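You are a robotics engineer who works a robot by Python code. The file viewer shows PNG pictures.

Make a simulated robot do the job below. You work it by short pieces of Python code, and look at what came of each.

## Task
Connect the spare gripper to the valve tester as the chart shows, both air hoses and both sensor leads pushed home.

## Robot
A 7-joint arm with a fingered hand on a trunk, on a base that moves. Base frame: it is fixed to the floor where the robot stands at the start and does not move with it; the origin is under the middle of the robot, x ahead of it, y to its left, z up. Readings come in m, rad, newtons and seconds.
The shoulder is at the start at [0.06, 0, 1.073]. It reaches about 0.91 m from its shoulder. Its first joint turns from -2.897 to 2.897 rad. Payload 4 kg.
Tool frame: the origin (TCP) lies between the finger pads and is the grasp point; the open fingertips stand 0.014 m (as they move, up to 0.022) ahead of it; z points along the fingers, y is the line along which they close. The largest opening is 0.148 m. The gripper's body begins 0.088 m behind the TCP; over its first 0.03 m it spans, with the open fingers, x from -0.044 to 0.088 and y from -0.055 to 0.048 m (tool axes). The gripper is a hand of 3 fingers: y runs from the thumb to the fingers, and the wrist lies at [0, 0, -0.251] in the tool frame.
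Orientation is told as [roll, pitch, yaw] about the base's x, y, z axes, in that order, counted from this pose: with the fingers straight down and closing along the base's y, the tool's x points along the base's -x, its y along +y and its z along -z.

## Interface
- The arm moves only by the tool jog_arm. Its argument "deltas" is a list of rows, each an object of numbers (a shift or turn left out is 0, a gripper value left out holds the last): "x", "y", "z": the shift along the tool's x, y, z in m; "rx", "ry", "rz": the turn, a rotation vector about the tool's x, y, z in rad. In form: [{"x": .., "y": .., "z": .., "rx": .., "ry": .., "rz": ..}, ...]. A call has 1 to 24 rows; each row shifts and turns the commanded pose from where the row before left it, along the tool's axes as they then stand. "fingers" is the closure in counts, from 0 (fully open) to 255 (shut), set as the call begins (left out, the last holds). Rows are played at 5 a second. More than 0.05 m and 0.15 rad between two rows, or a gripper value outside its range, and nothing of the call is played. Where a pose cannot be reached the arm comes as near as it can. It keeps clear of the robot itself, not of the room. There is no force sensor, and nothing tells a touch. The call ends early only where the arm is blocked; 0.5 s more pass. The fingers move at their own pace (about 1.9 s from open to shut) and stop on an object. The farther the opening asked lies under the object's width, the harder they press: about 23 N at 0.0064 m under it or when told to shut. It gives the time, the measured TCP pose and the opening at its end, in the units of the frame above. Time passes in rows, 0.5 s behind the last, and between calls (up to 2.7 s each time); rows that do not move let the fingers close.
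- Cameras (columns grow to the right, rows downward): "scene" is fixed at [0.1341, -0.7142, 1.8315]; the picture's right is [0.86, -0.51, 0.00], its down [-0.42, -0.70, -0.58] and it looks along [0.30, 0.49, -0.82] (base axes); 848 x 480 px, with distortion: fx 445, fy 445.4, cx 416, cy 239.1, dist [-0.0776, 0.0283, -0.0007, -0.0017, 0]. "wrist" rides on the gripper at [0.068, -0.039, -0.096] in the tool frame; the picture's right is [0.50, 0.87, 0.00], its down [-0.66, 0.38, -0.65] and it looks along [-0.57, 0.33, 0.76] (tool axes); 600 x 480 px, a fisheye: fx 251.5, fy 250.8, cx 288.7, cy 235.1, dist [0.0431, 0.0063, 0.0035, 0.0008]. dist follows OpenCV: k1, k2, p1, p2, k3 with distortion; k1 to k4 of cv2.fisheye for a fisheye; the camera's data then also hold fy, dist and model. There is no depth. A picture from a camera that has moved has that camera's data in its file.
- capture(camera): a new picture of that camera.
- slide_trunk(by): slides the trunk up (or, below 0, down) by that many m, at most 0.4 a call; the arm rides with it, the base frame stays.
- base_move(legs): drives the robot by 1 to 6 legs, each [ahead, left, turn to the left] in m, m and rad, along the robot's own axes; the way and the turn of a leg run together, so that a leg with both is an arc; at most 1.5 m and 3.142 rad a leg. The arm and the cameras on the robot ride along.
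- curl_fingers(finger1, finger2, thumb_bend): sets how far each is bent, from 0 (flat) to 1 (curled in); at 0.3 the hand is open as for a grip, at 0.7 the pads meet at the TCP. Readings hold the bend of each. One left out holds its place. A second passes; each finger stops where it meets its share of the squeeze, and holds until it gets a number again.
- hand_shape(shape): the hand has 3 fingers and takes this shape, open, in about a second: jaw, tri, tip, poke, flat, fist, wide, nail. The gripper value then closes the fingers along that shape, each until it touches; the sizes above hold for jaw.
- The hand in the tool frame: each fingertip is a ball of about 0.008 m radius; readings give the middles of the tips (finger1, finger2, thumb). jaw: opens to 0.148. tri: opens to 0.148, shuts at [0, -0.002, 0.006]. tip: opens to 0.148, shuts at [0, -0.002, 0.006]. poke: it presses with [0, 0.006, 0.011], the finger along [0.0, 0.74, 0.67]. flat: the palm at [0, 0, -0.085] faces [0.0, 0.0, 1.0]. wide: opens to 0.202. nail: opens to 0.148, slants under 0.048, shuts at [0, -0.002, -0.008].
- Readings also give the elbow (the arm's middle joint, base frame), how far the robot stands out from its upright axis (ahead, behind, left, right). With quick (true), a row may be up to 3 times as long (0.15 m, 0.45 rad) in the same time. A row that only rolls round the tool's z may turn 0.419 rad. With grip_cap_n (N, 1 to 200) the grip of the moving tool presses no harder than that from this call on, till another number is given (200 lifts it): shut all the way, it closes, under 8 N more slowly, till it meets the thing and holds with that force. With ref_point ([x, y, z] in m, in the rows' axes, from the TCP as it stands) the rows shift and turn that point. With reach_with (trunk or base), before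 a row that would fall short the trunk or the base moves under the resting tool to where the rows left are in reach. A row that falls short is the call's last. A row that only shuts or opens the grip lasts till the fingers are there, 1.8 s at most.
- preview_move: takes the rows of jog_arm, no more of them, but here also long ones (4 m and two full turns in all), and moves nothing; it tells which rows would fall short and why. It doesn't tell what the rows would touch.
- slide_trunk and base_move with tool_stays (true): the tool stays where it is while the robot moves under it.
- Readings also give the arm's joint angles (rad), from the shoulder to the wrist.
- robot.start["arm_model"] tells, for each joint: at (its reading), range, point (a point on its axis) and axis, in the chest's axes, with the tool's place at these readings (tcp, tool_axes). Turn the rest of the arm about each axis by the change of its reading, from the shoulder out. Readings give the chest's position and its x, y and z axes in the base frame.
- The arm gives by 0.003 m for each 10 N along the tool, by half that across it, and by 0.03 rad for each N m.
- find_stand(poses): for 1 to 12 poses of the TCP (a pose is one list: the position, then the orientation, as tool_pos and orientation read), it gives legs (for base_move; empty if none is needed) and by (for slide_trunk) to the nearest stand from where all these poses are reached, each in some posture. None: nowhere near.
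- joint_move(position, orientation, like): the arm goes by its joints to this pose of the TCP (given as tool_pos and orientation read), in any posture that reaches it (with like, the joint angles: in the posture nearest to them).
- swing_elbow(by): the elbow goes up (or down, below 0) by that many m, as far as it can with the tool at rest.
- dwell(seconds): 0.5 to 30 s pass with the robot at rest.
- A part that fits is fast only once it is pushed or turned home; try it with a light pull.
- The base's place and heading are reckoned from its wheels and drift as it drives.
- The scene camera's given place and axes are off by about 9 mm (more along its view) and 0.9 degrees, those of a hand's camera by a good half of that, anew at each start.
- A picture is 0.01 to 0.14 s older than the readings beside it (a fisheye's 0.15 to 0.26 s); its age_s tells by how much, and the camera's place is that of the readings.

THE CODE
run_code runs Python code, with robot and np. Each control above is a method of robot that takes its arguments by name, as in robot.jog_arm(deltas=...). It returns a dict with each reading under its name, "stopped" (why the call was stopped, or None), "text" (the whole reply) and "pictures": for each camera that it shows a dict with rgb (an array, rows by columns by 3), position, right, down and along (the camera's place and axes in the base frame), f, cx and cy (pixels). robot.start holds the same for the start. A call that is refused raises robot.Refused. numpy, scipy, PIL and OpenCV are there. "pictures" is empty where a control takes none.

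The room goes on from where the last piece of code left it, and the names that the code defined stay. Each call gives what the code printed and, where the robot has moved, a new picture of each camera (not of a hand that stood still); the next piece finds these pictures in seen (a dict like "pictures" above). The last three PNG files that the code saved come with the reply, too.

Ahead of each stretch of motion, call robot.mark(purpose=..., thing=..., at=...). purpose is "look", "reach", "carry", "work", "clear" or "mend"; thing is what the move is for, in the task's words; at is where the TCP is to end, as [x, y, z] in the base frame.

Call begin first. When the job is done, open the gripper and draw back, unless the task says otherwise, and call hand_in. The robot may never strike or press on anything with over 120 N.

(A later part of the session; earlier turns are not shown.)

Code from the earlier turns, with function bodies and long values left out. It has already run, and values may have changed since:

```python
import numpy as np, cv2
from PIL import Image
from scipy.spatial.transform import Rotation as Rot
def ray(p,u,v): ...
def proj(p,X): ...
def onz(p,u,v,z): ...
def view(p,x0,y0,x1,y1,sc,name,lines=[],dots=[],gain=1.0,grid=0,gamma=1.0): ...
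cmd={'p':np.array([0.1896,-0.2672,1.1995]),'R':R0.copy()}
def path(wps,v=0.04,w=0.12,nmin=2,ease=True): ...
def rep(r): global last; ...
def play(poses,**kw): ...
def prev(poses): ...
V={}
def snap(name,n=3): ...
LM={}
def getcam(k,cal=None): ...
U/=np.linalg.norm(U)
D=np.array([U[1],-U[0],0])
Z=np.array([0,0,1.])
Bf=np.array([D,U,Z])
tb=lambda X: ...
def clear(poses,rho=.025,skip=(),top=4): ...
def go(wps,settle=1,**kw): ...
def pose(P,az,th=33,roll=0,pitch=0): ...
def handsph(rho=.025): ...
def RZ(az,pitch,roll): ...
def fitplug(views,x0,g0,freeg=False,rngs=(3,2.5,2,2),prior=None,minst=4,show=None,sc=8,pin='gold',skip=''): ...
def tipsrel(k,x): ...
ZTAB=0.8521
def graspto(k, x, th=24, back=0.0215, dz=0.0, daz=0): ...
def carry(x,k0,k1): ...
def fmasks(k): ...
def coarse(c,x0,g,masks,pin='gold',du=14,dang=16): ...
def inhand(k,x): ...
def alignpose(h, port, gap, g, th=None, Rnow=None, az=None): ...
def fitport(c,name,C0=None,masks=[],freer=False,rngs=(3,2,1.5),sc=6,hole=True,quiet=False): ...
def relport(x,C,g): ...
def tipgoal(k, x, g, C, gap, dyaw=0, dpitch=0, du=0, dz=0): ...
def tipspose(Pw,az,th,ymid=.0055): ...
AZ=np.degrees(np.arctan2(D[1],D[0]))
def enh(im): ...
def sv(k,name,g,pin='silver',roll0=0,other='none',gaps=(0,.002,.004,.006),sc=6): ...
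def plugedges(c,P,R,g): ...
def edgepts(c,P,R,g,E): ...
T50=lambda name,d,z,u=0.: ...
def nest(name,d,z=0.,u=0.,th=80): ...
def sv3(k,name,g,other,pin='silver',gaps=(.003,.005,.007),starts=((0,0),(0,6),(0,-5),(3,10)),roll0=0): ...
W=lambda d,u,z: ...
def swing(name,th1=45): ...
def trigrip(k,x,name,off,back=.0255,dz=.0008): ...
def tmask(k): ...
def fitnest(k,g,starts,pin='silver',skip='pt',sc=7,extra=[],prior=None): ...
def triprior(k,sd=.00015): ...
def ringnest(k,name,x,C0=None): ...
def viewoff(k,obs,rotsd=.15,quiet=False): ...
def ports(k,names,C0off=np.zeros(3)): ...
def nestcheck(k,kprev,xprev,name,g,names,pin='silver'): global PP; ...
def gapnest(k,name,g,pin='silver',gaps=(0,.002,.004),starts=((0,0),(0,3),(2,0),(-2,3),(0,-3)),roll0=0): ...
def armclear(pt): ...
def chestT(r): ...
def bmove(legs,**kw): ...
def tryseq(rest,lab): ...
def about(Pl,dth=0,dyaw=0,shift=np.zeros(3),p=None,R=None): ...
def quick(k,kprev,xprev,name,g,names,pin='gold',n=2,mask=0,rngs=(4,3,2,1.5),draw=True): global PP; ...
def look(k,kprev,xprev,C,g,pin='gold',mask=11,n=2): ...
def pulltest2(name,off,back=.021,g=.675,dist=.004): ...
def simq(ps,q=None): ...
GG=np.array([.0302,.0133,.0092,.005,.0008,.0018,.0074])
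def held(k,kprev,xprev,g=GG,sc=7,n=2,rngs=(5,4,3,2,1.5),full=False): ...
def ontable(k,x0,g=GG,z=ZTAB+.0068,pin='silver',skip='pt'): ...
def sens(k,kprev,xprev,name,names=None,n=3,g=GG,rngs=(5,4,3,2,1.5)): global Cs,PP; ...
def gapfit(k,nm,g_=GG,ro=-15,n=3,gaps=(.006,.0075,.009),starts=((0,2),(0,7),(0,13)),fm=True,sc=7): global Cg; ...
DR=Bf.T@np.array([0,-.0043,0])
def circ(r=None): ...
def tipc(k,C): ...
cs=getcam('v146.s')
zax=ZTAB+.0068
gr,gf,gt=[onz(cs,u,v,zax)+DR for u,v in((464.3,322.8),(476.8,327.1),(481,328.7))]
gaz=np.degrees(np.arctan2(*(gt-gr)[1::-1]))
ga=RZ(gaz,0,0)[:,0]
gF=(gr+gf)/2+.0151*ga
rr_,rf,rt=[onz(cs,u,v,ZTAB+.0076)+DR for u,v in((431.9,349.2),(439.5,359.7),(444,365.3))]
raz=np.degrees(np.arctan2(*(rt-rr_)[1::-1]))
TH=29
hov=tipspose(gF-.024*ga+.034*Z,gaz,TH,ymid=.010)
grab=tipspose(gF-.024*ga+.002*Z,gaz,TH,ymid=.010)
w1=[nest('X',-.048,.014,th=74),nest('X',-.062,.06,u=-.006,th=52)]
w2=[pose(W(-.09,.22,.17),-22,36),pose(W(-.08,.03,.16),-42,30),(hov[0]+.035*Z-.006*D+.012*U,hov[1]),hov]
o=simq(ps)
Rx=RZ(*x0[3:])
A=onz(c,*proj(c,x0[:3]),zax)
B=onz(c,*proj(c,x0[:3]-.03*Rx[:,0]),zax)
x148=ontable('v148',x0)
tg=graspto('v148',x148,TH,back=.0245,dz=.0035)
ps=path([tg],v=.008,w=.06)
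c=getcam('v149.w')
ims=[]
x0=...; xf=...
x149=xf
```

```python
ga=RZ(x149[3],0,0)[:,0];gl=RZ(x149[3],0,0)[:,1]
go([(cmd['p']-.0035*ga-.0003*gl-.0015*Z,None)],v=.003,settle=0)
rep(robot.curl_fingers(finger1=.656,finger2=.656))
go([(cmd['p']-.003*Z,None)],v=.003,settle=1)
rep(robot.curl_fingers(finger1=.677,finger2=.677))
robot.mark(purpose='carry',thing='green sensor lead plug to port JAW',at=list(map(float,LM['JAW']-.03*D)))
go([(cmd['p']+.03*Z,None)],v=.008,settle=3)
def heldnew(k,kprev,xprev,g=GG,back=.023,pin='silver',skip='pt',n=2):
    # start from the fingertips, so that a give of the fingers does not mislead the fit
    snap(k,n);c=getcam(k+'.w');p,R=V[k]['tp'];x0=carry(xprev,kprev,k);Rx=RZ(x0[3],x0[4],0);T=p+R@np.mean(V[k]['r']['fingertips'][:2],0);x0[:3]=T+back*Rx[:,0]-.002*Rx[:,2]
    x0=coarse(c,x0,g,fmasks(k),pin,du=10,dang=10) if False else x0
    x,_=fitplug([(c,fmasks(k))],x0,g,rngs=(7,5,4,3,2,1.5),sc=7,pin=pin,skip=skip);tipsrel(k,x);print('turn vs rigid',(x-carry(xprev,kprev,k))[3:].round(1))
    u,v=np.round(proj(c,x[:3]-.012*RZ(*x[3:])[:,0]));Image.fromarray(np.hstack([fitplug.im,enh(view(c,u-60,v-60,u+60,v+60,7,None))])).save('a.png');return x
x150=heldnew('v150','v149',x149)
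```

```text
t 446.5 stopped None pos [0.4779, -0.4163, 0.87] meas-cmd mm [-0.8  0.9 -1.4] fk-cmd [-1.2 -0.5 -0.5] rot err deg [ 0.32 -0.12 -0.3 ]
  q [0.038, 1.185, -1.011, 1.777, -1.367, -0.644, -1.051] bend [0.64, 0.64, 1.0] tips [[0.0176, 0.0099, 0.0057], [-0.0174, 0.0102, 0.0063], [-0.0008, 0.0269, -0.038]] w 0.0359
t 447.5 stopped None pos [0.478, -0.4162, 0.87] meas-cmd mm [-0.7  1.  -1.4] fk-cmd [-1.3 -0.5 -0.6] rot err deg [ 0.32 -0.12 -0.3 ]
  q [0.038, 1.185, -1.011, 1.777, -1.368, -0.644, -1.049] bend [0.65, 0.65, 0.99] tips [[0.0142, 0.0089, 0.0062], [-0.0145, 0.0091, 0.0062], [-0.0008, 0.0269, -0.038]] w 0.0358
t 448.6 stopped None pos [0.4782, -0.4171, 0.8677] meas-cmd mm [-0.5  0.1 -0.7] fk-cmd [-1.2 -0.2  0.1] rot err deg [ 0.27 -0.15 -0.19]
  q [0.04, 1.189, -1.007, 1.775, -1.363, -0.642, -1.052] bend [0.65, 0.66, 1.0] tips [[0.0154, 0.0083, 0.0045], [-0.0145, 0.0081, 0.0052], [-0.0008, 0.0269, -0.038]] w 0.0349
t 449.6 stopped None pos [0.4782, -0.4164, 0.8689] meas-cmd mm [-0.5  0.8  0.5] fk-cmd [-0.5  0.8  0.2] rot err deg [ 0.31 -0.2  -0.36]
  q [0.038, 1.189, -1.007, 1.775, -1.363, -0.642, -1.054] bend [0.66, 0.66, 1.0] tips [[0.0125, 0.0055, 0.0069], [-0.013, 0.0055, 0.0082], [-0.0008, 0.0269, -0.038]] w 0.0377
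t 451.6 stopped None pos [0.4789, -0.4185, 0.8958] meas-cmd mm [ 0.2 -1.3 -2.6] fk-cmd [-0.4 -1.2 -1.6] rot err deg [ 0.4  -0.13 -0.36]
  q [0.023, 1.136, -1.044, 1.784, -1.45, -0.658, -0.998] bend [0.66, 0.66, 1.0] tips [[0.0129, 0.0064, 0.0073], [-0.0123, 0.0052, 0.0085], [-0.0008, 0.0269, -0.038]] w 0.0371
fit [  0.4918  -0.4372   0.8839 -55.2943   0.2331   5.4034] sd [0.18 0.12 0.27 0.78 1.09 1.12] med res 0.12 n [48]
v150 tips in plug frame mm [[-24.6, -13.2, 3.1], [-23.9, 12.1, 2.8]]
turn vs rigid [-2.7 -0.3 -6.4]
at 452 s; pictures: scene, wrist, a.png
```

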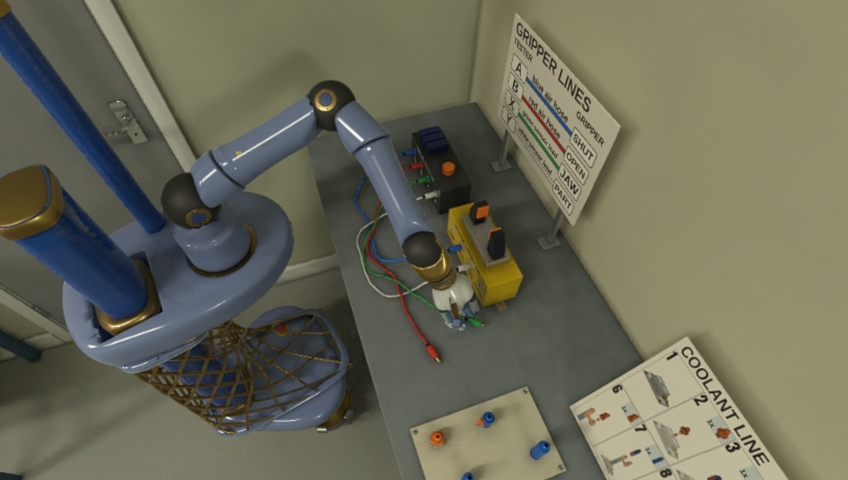

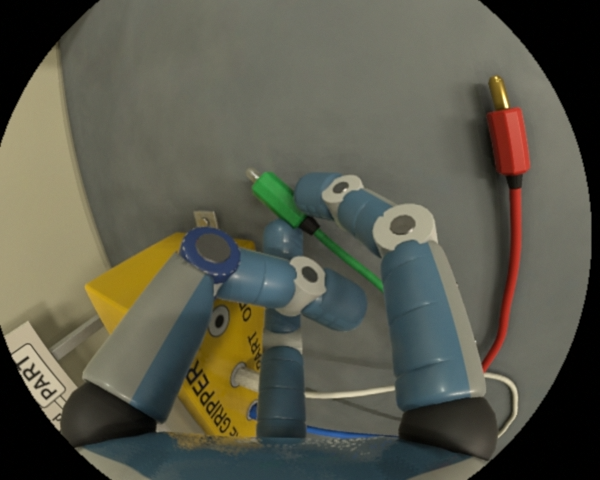

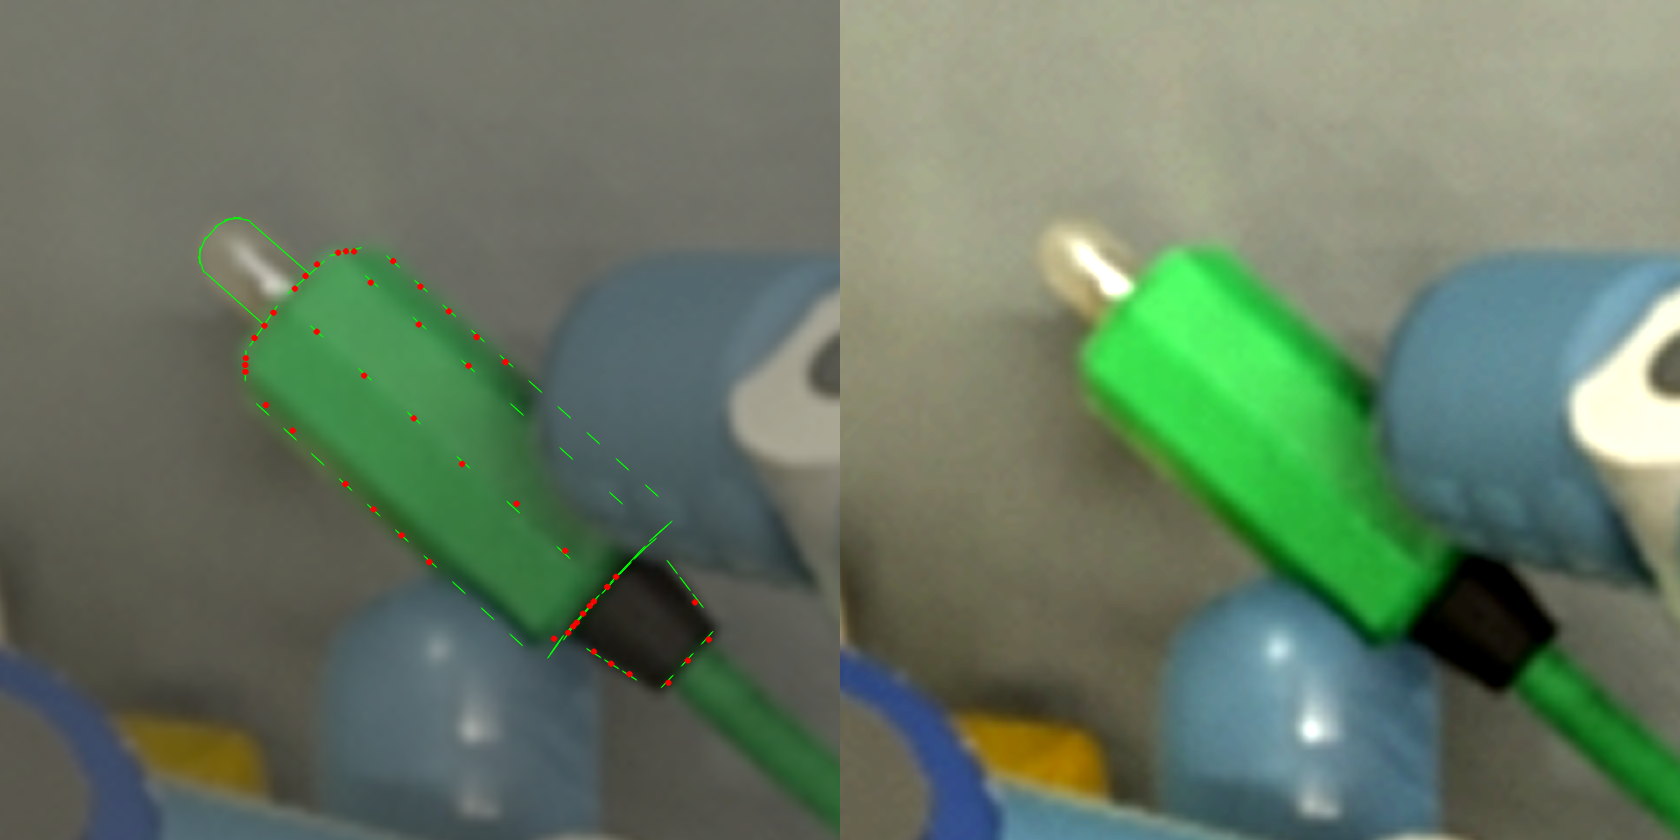

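```python
h=inhand('v150',x150);tg=alignpose(h,LM['JAW']+.002*Z,.022,GG,th=29)
print(tb(tg[0]).round(4),Rot.from_matrix(tg[1]@pose([0,0,0],AZ,29)[1].T).as_rotvec(degrees=True).round(1))
wps=[pose(W(-.057,-.04,.10),-44,32),pose(W(-.058,.06,.145),-26,34),pose(W(-.056,.16,.108),-12,31),tg]
ps=path(wps,v=.03,w=.08);print(len(ps));pr=prev(ps);clear(ps)
if 'every row' in pr['text']:
    r=play(ps+[ps[-1]]*2);x151=heldnew('v151','v150',x150,back=.024)
    PP=ports('v151',['JAW']);relport(x151,PP['JAW'],GG);c=getcam('v151.w');C2,uv2=fitport(c,'JAW',C0=PP['JAW'],rngs=(3,2,1.2),sc=10);relport(x151,C2,GG);Image.fromarray(fitport.im).save('b.png')
```

```text
[-0.054   0.1739  0.0695] [0.1 0.4 2.2]
14
every row is in reach
fingertips at the last pose, as now bent (base frame): [[0.524, -0.194, 0.911], [0.53, -0.169, 0.911], [0.487, -0.173, 0.941]]
clear [('plugSHUT', (0.0259, 'f12', 13)), ('yellow', (0.0358, 'f22', 0)), ('table', (0.037, 'f12', 0)), ('plugPART', (0.0446, 'f20', 0))]
t 454.9 stopped None pos [0.5295, -0.1813, 0.9203] meas-cmd mm [ 1.1 -0.4 -1.9] fk-cmd [ 0.7 -0.1 -1.7] rot err deg [ 0.5  -0.39 -0.08]
  q [-0.398, 0.899, -1.021, 2.129, -1.302, -0.763, -1.682] bend [0.66, 0.66, 1.0] tips [[0.0129, 0.0064, 0.0073], [-0.0124, 0.0068, 0.0086], [-0.0008, 0.0269, -0.038]] w 0.0372
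fit [  0.5517  -0.185    0.9086 -10.7888   1.1979   6.2719] sd [0.14 0.18 0.29 0.9  1.27 1.02] med res 0.15 n [45]
v151 tips in plug frame mm [[-25.1, -13.2, 3.5], [-24.9, 12.1, 2.4]]
turn vs rigid [2.  1.  0.6]
off {'JAW': [-1.1, 0.6, -0.3]} rot [0. 0. 0.] res px [-0. -0.]
pin tip vs port (d,u,z) mm [-20.28   0.64   1.55] yaw off 1.9 pitch 1.2
JAW px 222.46 147.01 C-LM (d,u,z) mm [-1.76  0.01  0.81] r [9.9 3.2] n [32, 32]
pin tip vs port (d,u,z) mm [-19.62   1.28   0.46] yaw off 1.9 pitch 1.2
at 455 s; pictures: scene, wrist, a.png, b.png
```

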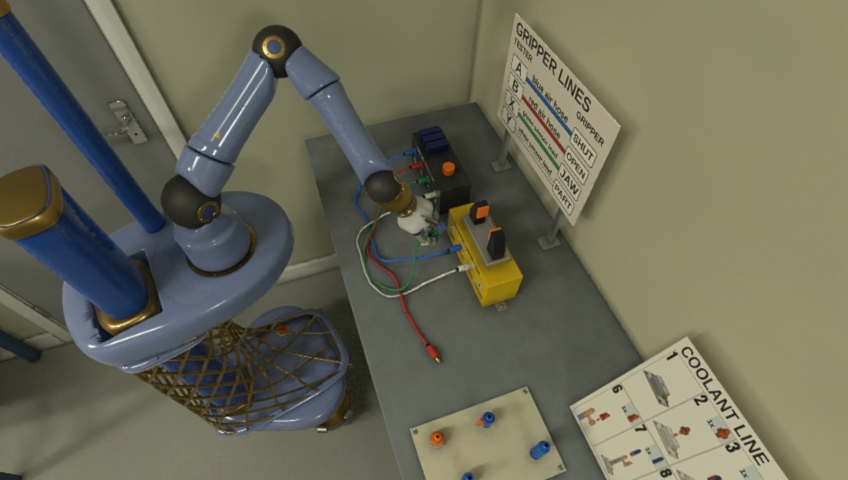

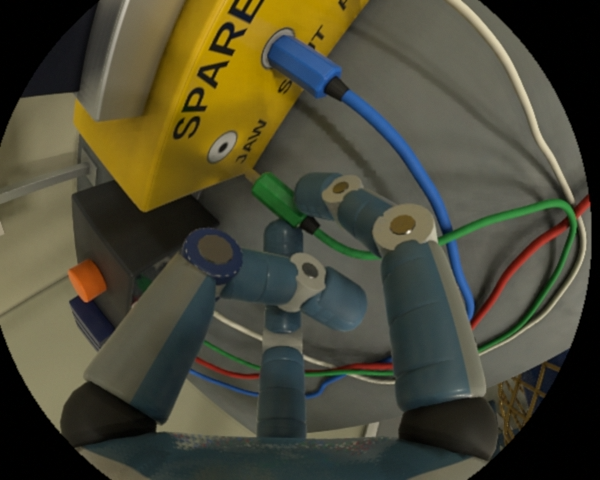

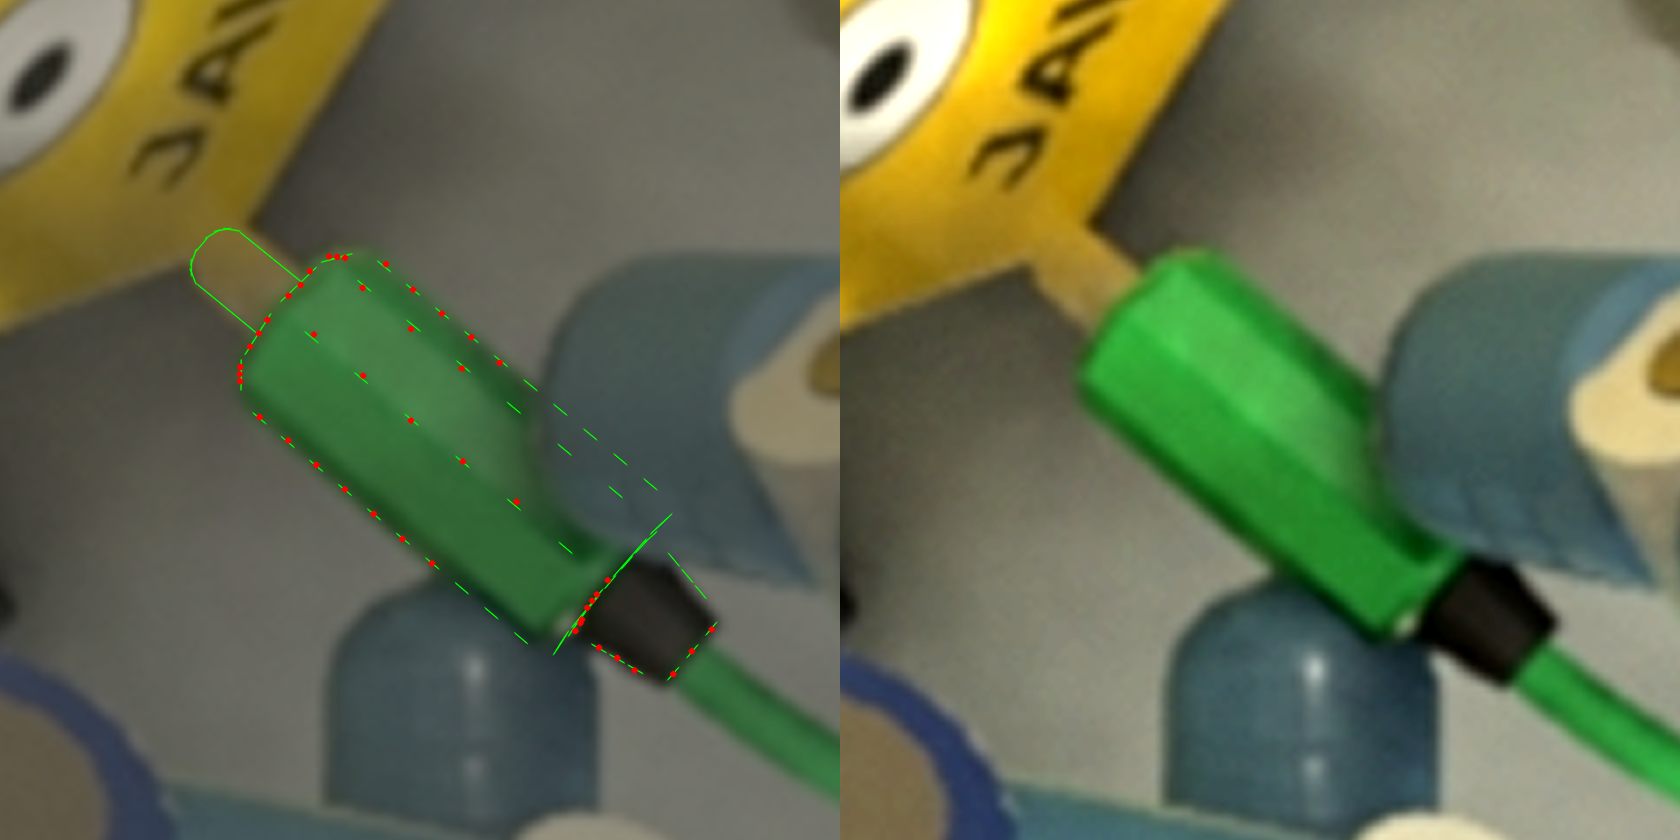

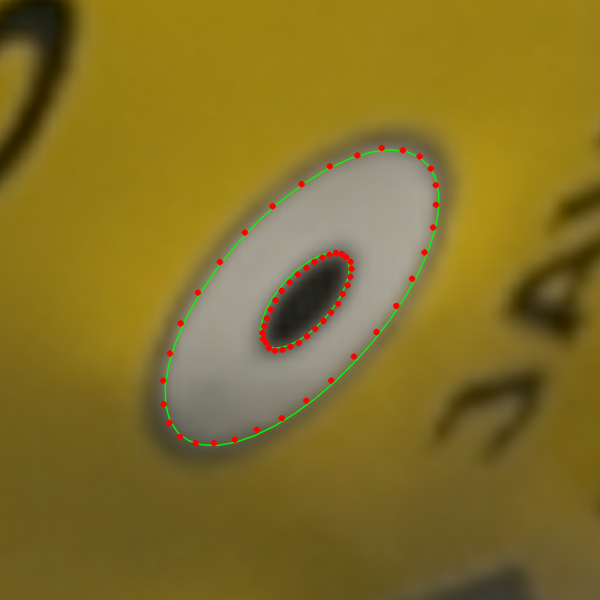

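```python
robot.mark(purpose='work',thing='green sensor lead plug into port JAW',at=list(map(float,LM['JAW']-.026*D)))
Cx=(PP['JAW']+C2)/2
tg=tipgoal('v151',x151,GG,Cx,.003,dyaw=-1.5,dpitch=-1,du=.0004,dz=-.0005)
ps=path([tg],v=.005,w=.04);clear(ps);r=play(ps+[ps[-1]]*2)
x152=sens('v152','v151',x151,'JAW')
```

```text
clear [('plugSHUT', (0.0147, 'f12', 5)), ('yellow', (0.0293, 'th0', 5)), ('rail', (0.0374, 'th0', 5)), ('jaws', (0.0451, 'th0', 5))]
t 456.6 stopped None pos [0.5453, -0.1846, 0.9206] meas-cmd mm [ 0.1 -0.2 -0.6] fk-cmd [ 0.1 -0.8 -0.9] rot err deg [ 0.2  -0.2  -0.01]
  q [-0.387, 0.916, -1.009, 2.056, -1.377, -0.733, -1.56] bend [0.66, 0.66, 1.0] tips [[0.0129, 0.0064, 0.0073], [-0.0124, 0.0068, 0.0086], [-0.0008, 0.0269, -0.038]] w 0.0375
fit [  0.5677  -0.189    0.9071 -11.7908  -1.081    6.2441] sd [0.14 0.16 0.26 0.77 1.12 0.93] med res 0.11 n [45]
v152 tips in plug frame mm [[-25.2, -13.3, 3.7], [-24.8, 12.0, 2.5]]
turn vs rigid (yaw,pitch,roll) [ 0.5 -1.2  0.2]
off {'JAW': [-0.7, -0.0, -0.4]} rot [-0.  0.  0.] res px [-0. -0.]
pin tip vs port (d,u,z) mm [-4.14  0.74 -0.25] yaw off 0.9 pitch -1.1
size-depth: pin tip vs port (d,u,z) mm [-3.73  1.28 -1.18] yaw off 0.9 pitch -1.1
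with tips symmetric: u 0.11 z 0.64  fk lag [ 0.2 -0.7 -0.9]
at 457 s; pictures: scene, wrist, a.png
```

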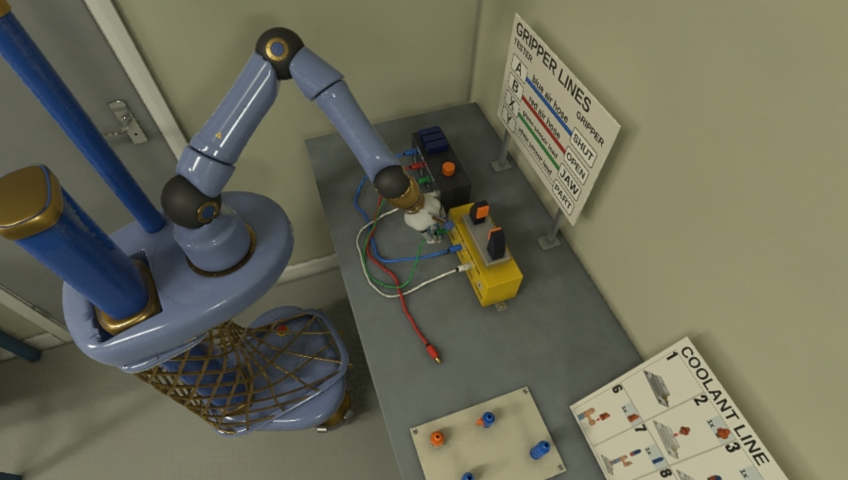

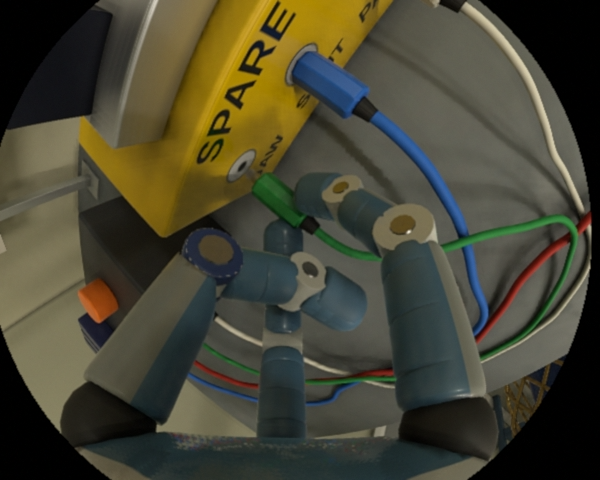

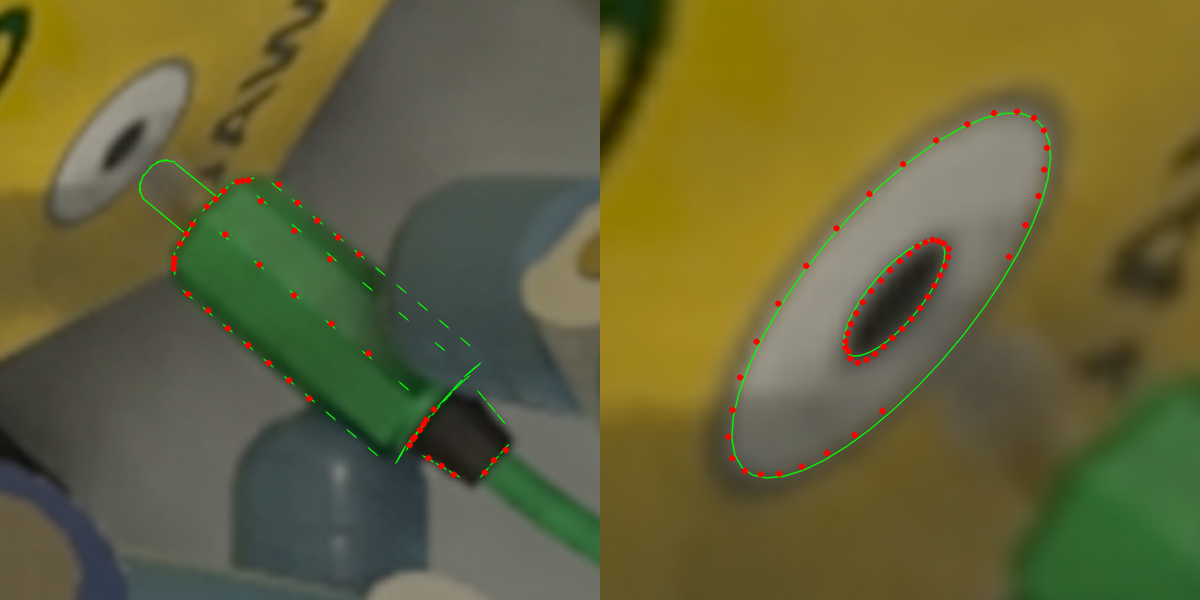

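```python
offp=PP['JAW']-LM['JAW'];p_=cmd['p'].copy()
r=go([(p_+.003*D-.0006*U,None),(p_+.0085*D-.0005*U+.0002*Z,None)],v=.0016,settle=2)
x153=gapfit('v153','JAW',ro=6,gaps=(.006,.0075,.009),starts=((0,0),(0,4),(2,2)))
```

```text
t 458.7 stopped None pos [0.5519, -0.1873, 0.9218] meas-cmd mm [-1.5 -0.5  0.4] fk-cmd [-0.9  0.7  0.8] rot err deg [ 0.1  -0.12 -0.01]
  q [-0.386, 0.934, -1.019, 2.026, -1.396, -0.745, -1.525] bend [0.65, 0.65, 1.0] tips [[0.0137, 0.0083, 0.0079], [-0.0121, 0.0084, 0.0079], [-0.0008, 0.0269, -0.038]] w 0.0371
ring off [-0.4  0.4  0. ]
gap 7.7 mm yaw 0.6 pitch -0.7 roll 6 off 0.1 -0.1 score 10.3
v153 tips in plug frame mm [[-24.7, -14.1, 3.1], [-24.9, 11.7, 3.1]]
fk lag [-1.   0.5  0.8]
at 459 s; pictures: scene, wrist, a.png
```

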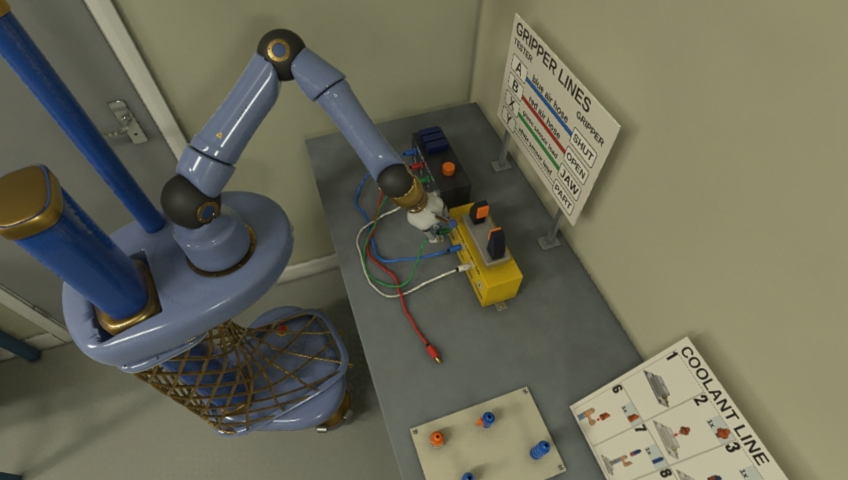

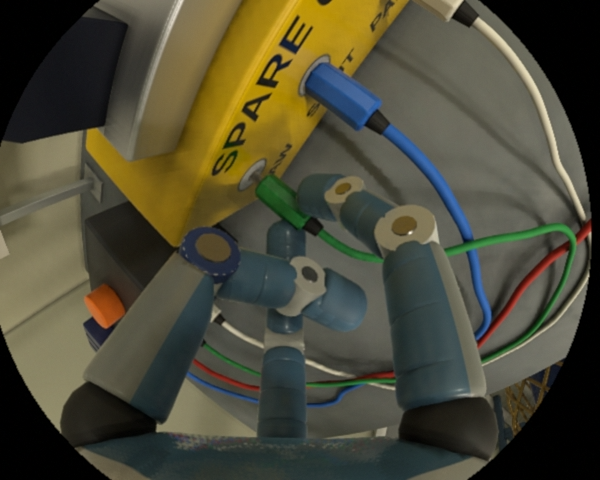

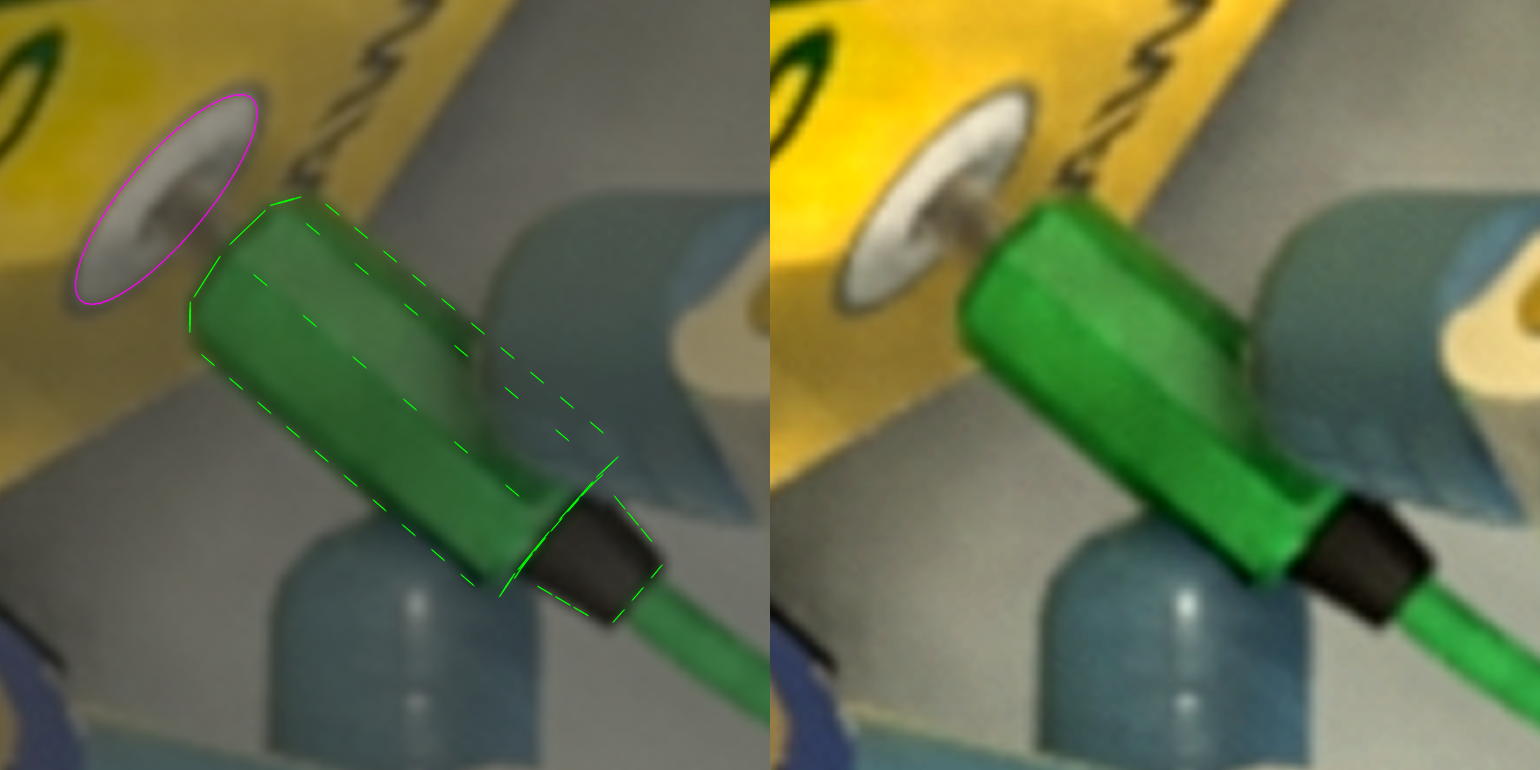

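```python
r=go([(cmd['p']+.0035*D+.0004*Z+.0002*U,None)],v=.0012,settle=2)
x154=gapfit('v154','JAW',ro=6,gaps=(.005,.0065,.0075),starts=((0,0),(0,4),(2,2)))
```

```text
t 460.2 stopped None pos [0.5553, -0.1864, 0.9206] meas-cmd mm [-1.6  1.  -1.2] fk-cmd [-1.6  0.2  0.5] rot err deg [ 0.1  -0.12 -0.01]
  q [-0.38, 0.937, -1.016, 2.014, -1.403, -0.745, -1.515] bend [0.65, 0.65, 1.0] tips [[0.0125, 0.009, 0.0076], [-0.0121, 0.0097, 0.0082], [-0.0008, 0.0269, -0.038]] w 0.0368
ring off [0.1 1.  0.5]
gap 6.5 mm yaw 2.5 pitch -0.0 roll 6 off 0.1 -0.1 score 11.1
v154 tips in plug frame mm [[-24.4, -12.3, 2.9], [-24.0, 12.3, 2.2]]
fk lag [-1.6 -0.2  0.5]
at 460 s; pictures: scene, wrist, a.png
```

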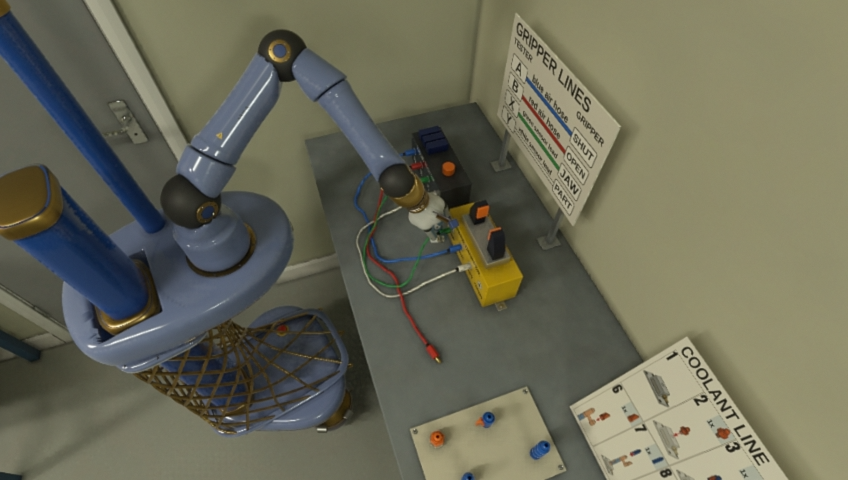

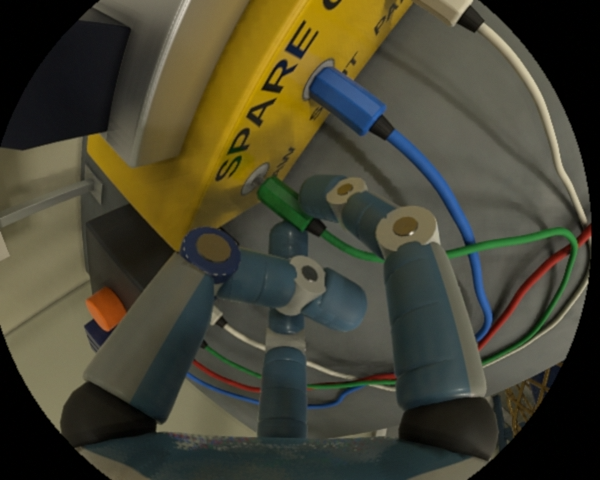

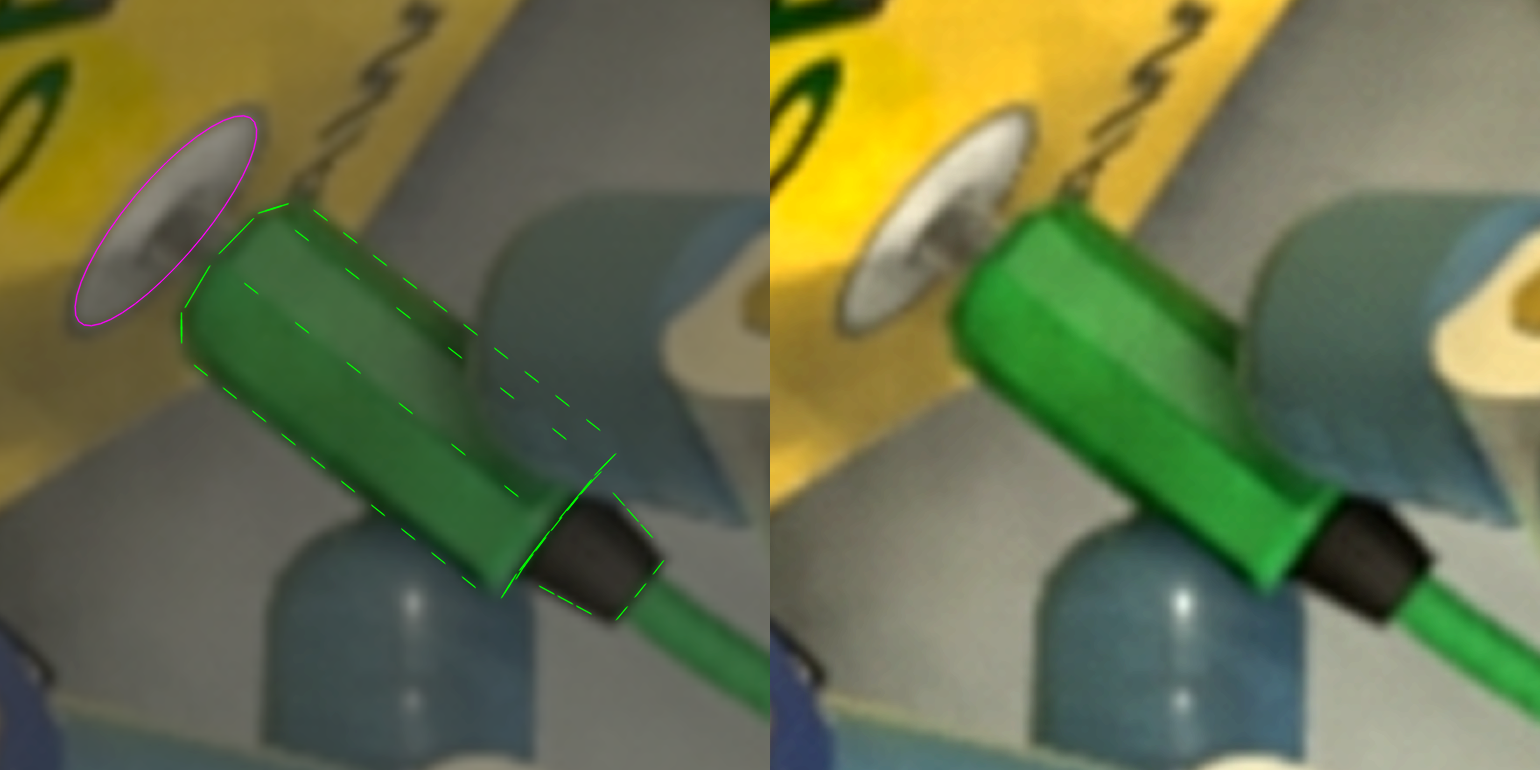

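```python
r=go([(cmd['p']+.003*D+.0002*Z+.0013*U,None)],v=.0012,settle=2)
x155=gapfit('v155','JAW',ro=6,gaps=(.004,.0055,.0065),starts=((0,0),(0,4),(2,2)))
view(getcam('v155.w'),200,100,600,400,3,'b.png',gamma=.8)
```

```text
t 461.7 stopped None pos [0.5587, -0.1866, 0.92] meas-cmd mm [-1.4  0.2 -2. ] fk-cmd [-2.9 -0.  -0.3] rot err deg [ 0.18  0.22 -0.12]
  q [-0.38, 0.941, -1.014, 2.004, -1.414, -0.742, -1.497] bend [0.64, 0.65, 1.0] tips [[0.0128, 0.0106, 0.0082], [-0.0121, 0.0097, 0.0082], [-0.0008, 0.0269, -0.038]] w 0.0364
ring off [-0.9  0.3 -0.2]
gap 5.9 mm yaw -0.2 pitch 1.1 roll 6 off -0.0 -0.0 score 10.8
v155 tips in plug frame mm [[-23.1, -12.7, 2.4], [-22.6, 12.3, 2.9]]
fk lag [-2.9 -0.7 -0.3]
at 462 s; pictures: scene, wrist, a.png, b.png
```

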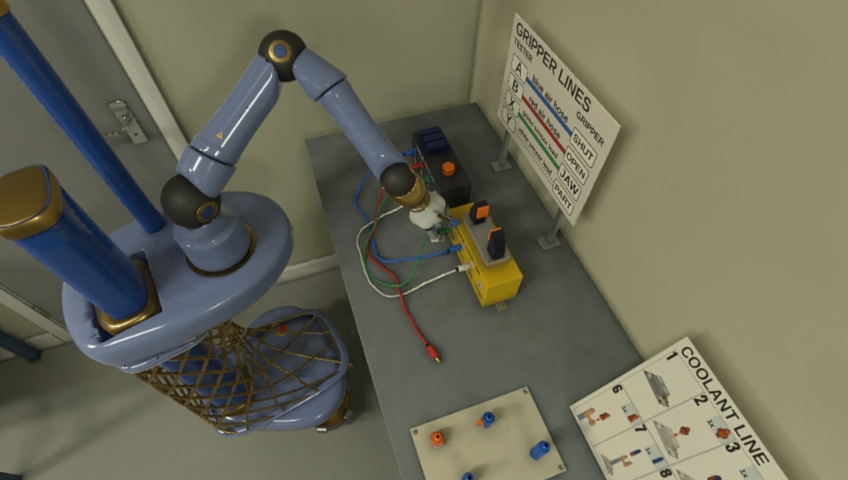

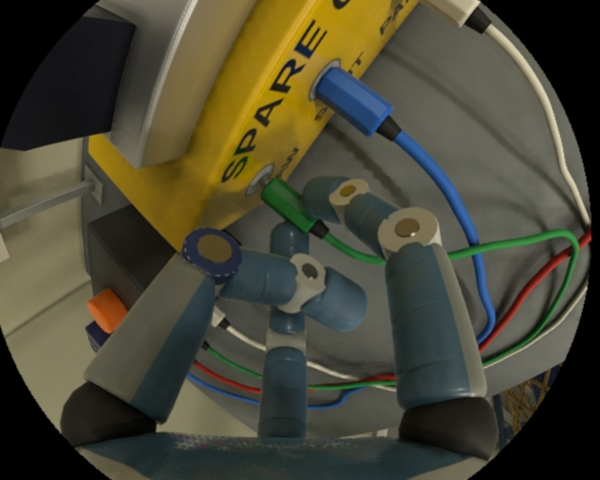

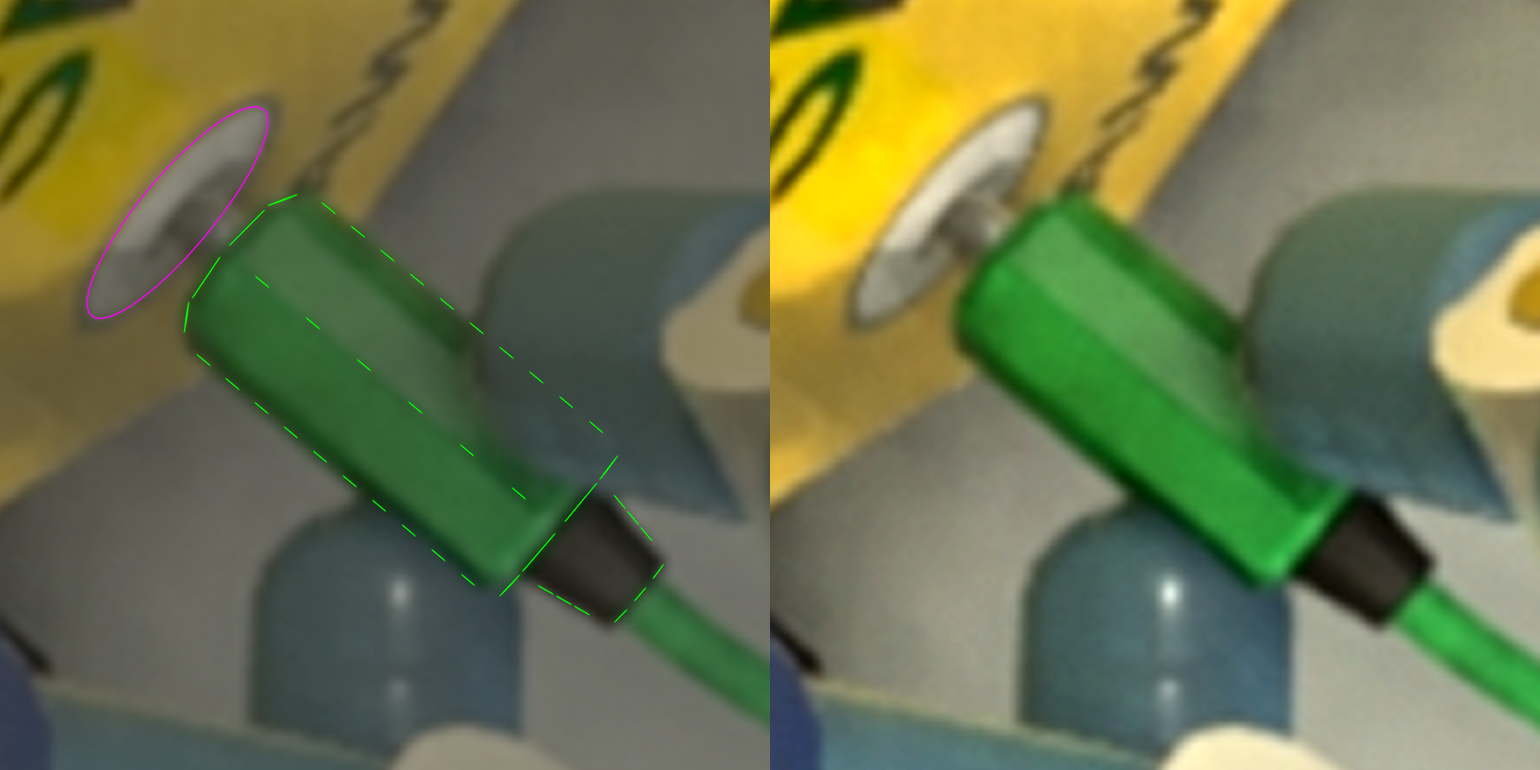

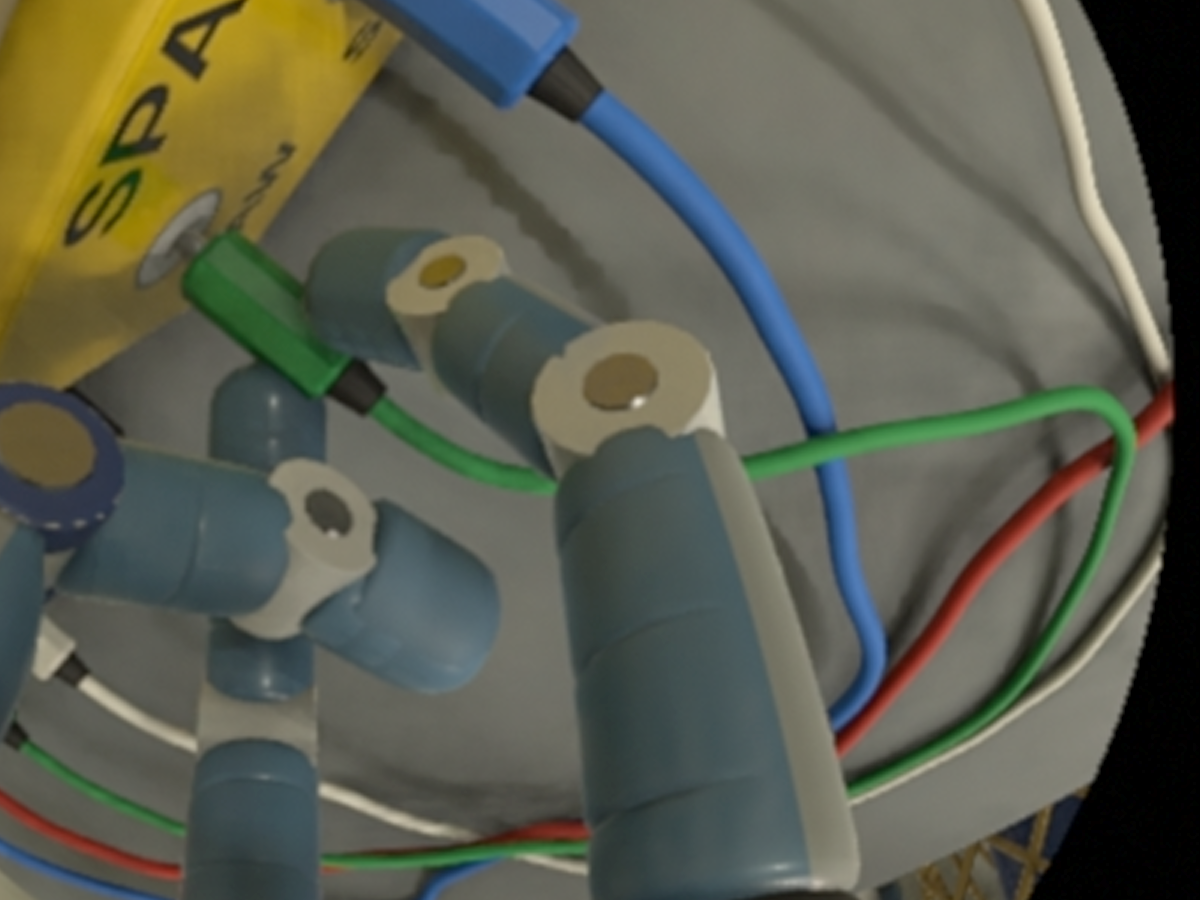

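```python
w,sc=snap('v156',4);cw=getcam('v156.w');cs=getcam('v156.s')
view(cs,350,200,470,310,8,'a.png',grid=10,gamma=.8)
```

```text
at 462 s; pictures: a.png
```

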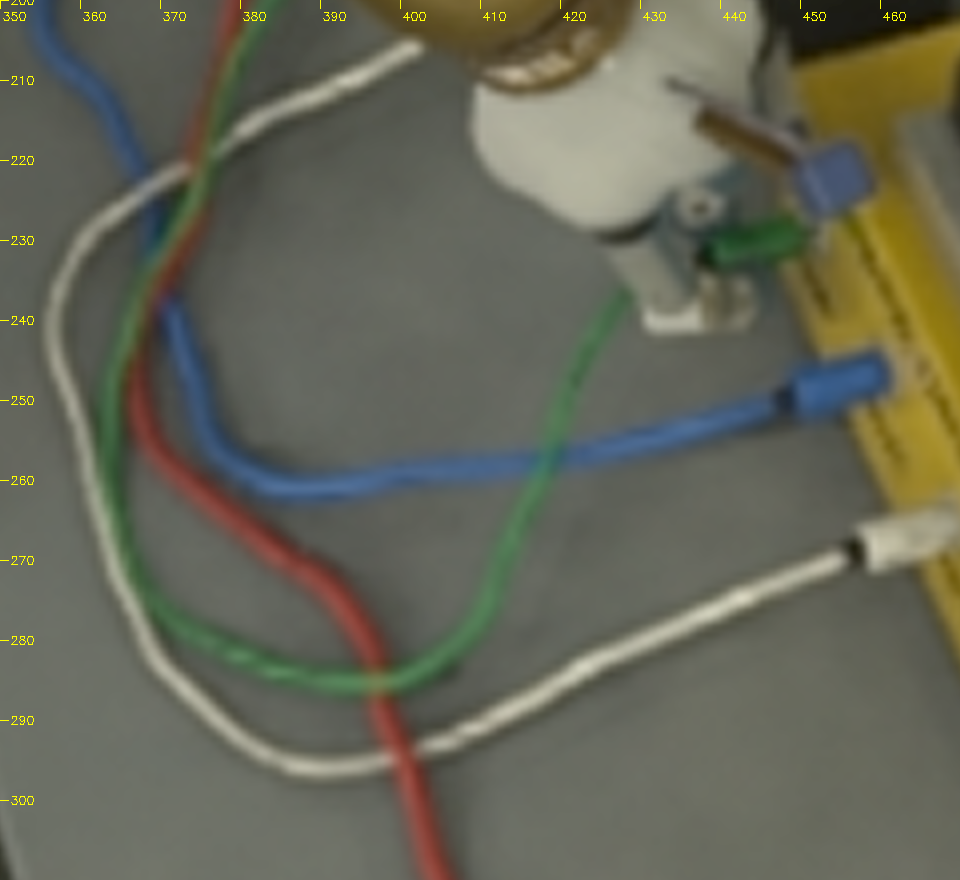

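```python
wp=np.array([(385,405),(430,445),(490,475),(545,488),(750,467),(820,445),(920,428),(1020,408),(1075,398),(1115,415),(1125,450),(1110,520)])/3+[200,100]
sp=np.array([(705,257),(660,272),(630,293),(600,335),(570,400),(545,470),(515,545),(490,610),(465,650),(420,677),(370,685),(300,675),(220,645)])/8+[350,200]
from scipy.interpolate import interp1d
spf=interp1d(np.arange(len(sp)),sp,axis=0)(np.linspace(0,len(sp)-1,300));lead=[]
for u,v in wp:
    o,d_=ray(cw,u,v);ts=np.linspace(.08,.35,600);P=o+np.outer(ts,d_);q=np.array(proj(cs,P-DR));e=np.linalg.norm(q[:,None]-spf[None],axis=2).min(1);e[P[:,2]<ZTAB]=99;i=e.argmin();lead.append(P[i]);print((Bf@(P[i]-LM['JAW'])*1e3).round(0),round(e[i],2))
lead=np.array(lead);leadf=interp1d(np.arange(len(lead)),lead,axis=0)(np.linspace(0,len(lead)-1,120))
C_,nm_=handsph(.02)
for th in(78,70):
  for ro in(0,15,30,45,-15):
    p,R=nest('JAW',-.029,-.002,th=th);R2=R@Rot.from_rotvec([0,0,np.radians(ro)]).as_matrix();X_=p+C_[:,:3]@R2.T
    d_=np.linalg.norm(X_[:,None]-leadf[None],axis=2)-C_[:,3:4]-.002;i,j=np.unravel_index(d_.argmin(),d_.shape)
    print(th,ro,round(d_.min()*1e3,1),nm_[i],(Bf@(leadf[j]-LM['JAW'])*1e3).round(0),(Bf@(X_[i]-LM['JAW'])*1e3).round(0),end=' ');clear([(p,R2)],top=3)
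```

```text
[-45. -10.  16.] 0.01
[-55.  -5.   8.] 0.0
[-59. -20.  31.] 0.02
[-71. -14.  11.] 0.04
[-96. -35.  -2.] 0.05
[-104.  -45.   -7.] 0.02
[-115.  -59.   -9.] 0.03
[-128.  -75.  -13.] 0.04
[-136.  -84.  -14.] 0.01
[-134.  -86.   -3.] 0.03
[-176.  -92.  -40.] 0.07
[-115.  -71.   34.] 0.02
78 0 -8.5 f10 [-103.  -43.   -6.] [-107.  -38.   -8.] clear [('plugSHUT', (0.0103, 'f12', 0)), ('yellow', (0.0229, 'f22', 0)), ('table', (0.0249, 'f20', 0))]
78 15 -2.1 cam [-120.  -73.   27.] [-132.  -79.   40.] clear [('table', (0.0142, 'f10', 0)), ('plugSHUT', (0.0196, 'f12', 0)), ('yellow', (0.0217, 'f22', 0))]
78 30 -11.8 cam [-132.  -77.   13.] [-136.  -81.   19.] clear [('table', (0.0059, 'f10', 0)), ('yellow', (0.0203, 'f22', 0)), ('plugSHUT', (0.0291, 'f12', 0))]
78 45 -15.8 cam [-143.  -81.   -0.] [-140.  -78.   -1.] clear [('table', (0.0007, 'f10', 0)), ('yellow', (0.019, 'f22', 0)), ('plugSHUT', (0.0377, 'f12', 0))]
78 -15 -6.1 f10 [-101.  -41.   -5.] [-105.  -43.    2.] clear [('plugSHUT', (0.004, 'f11', 0)), ('table', (0.0142, 'f20', 0)), ('yellow', (0.0217, 'f12', 0))]
70 0 -11.4 f10 [-99. -38.  -4.] [-97. -41.  -2.] clear [('plugSHUT', (0.0102, 'f12', 0)), ('yellow', (0.0246, 'f22', 0)), ('table', (0.029, 'f21', 0))]
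70 15 -5.7 f10 [-100.  -39.   -4.] [-101.  -34.  -12.] clear [('plugSHUT', (0.0192, 'f12', 0)), ('table', (0.0206, 'f11', 0)), ('yellow', (0.0226, 'f22', 0))]
70 30 -4.4 cam [-120.  -73.   27.] [-132.  -81.   34.] clear [('table', (0.0142, 'f11', 0)), ('yellow', (0.0203, 'f22', 0)), ('plugSHUT', (0.0286, 'f12', 0))]
70 45 -12.4 cam [-132.  -77.   13.] [-139.  -78.   14.] clear [('table', (0.0098, 'f10', 0)), ('yellow', (0.0181, 'f22', 0)), ('plugSHUT', (0.0371, 'f12', 0))]
70 -15 -1.0 th1 [-55.  -5.   9.] [-66.   0.  11.] clear [('plugSHUT', (0.0044, 'f12', 0)), ('table', (0.0206, 'f21', 0)), ('yellow', (0.0226, 'f12', 0))]
at 462 s; pictures: none, as the robot has not moved
```

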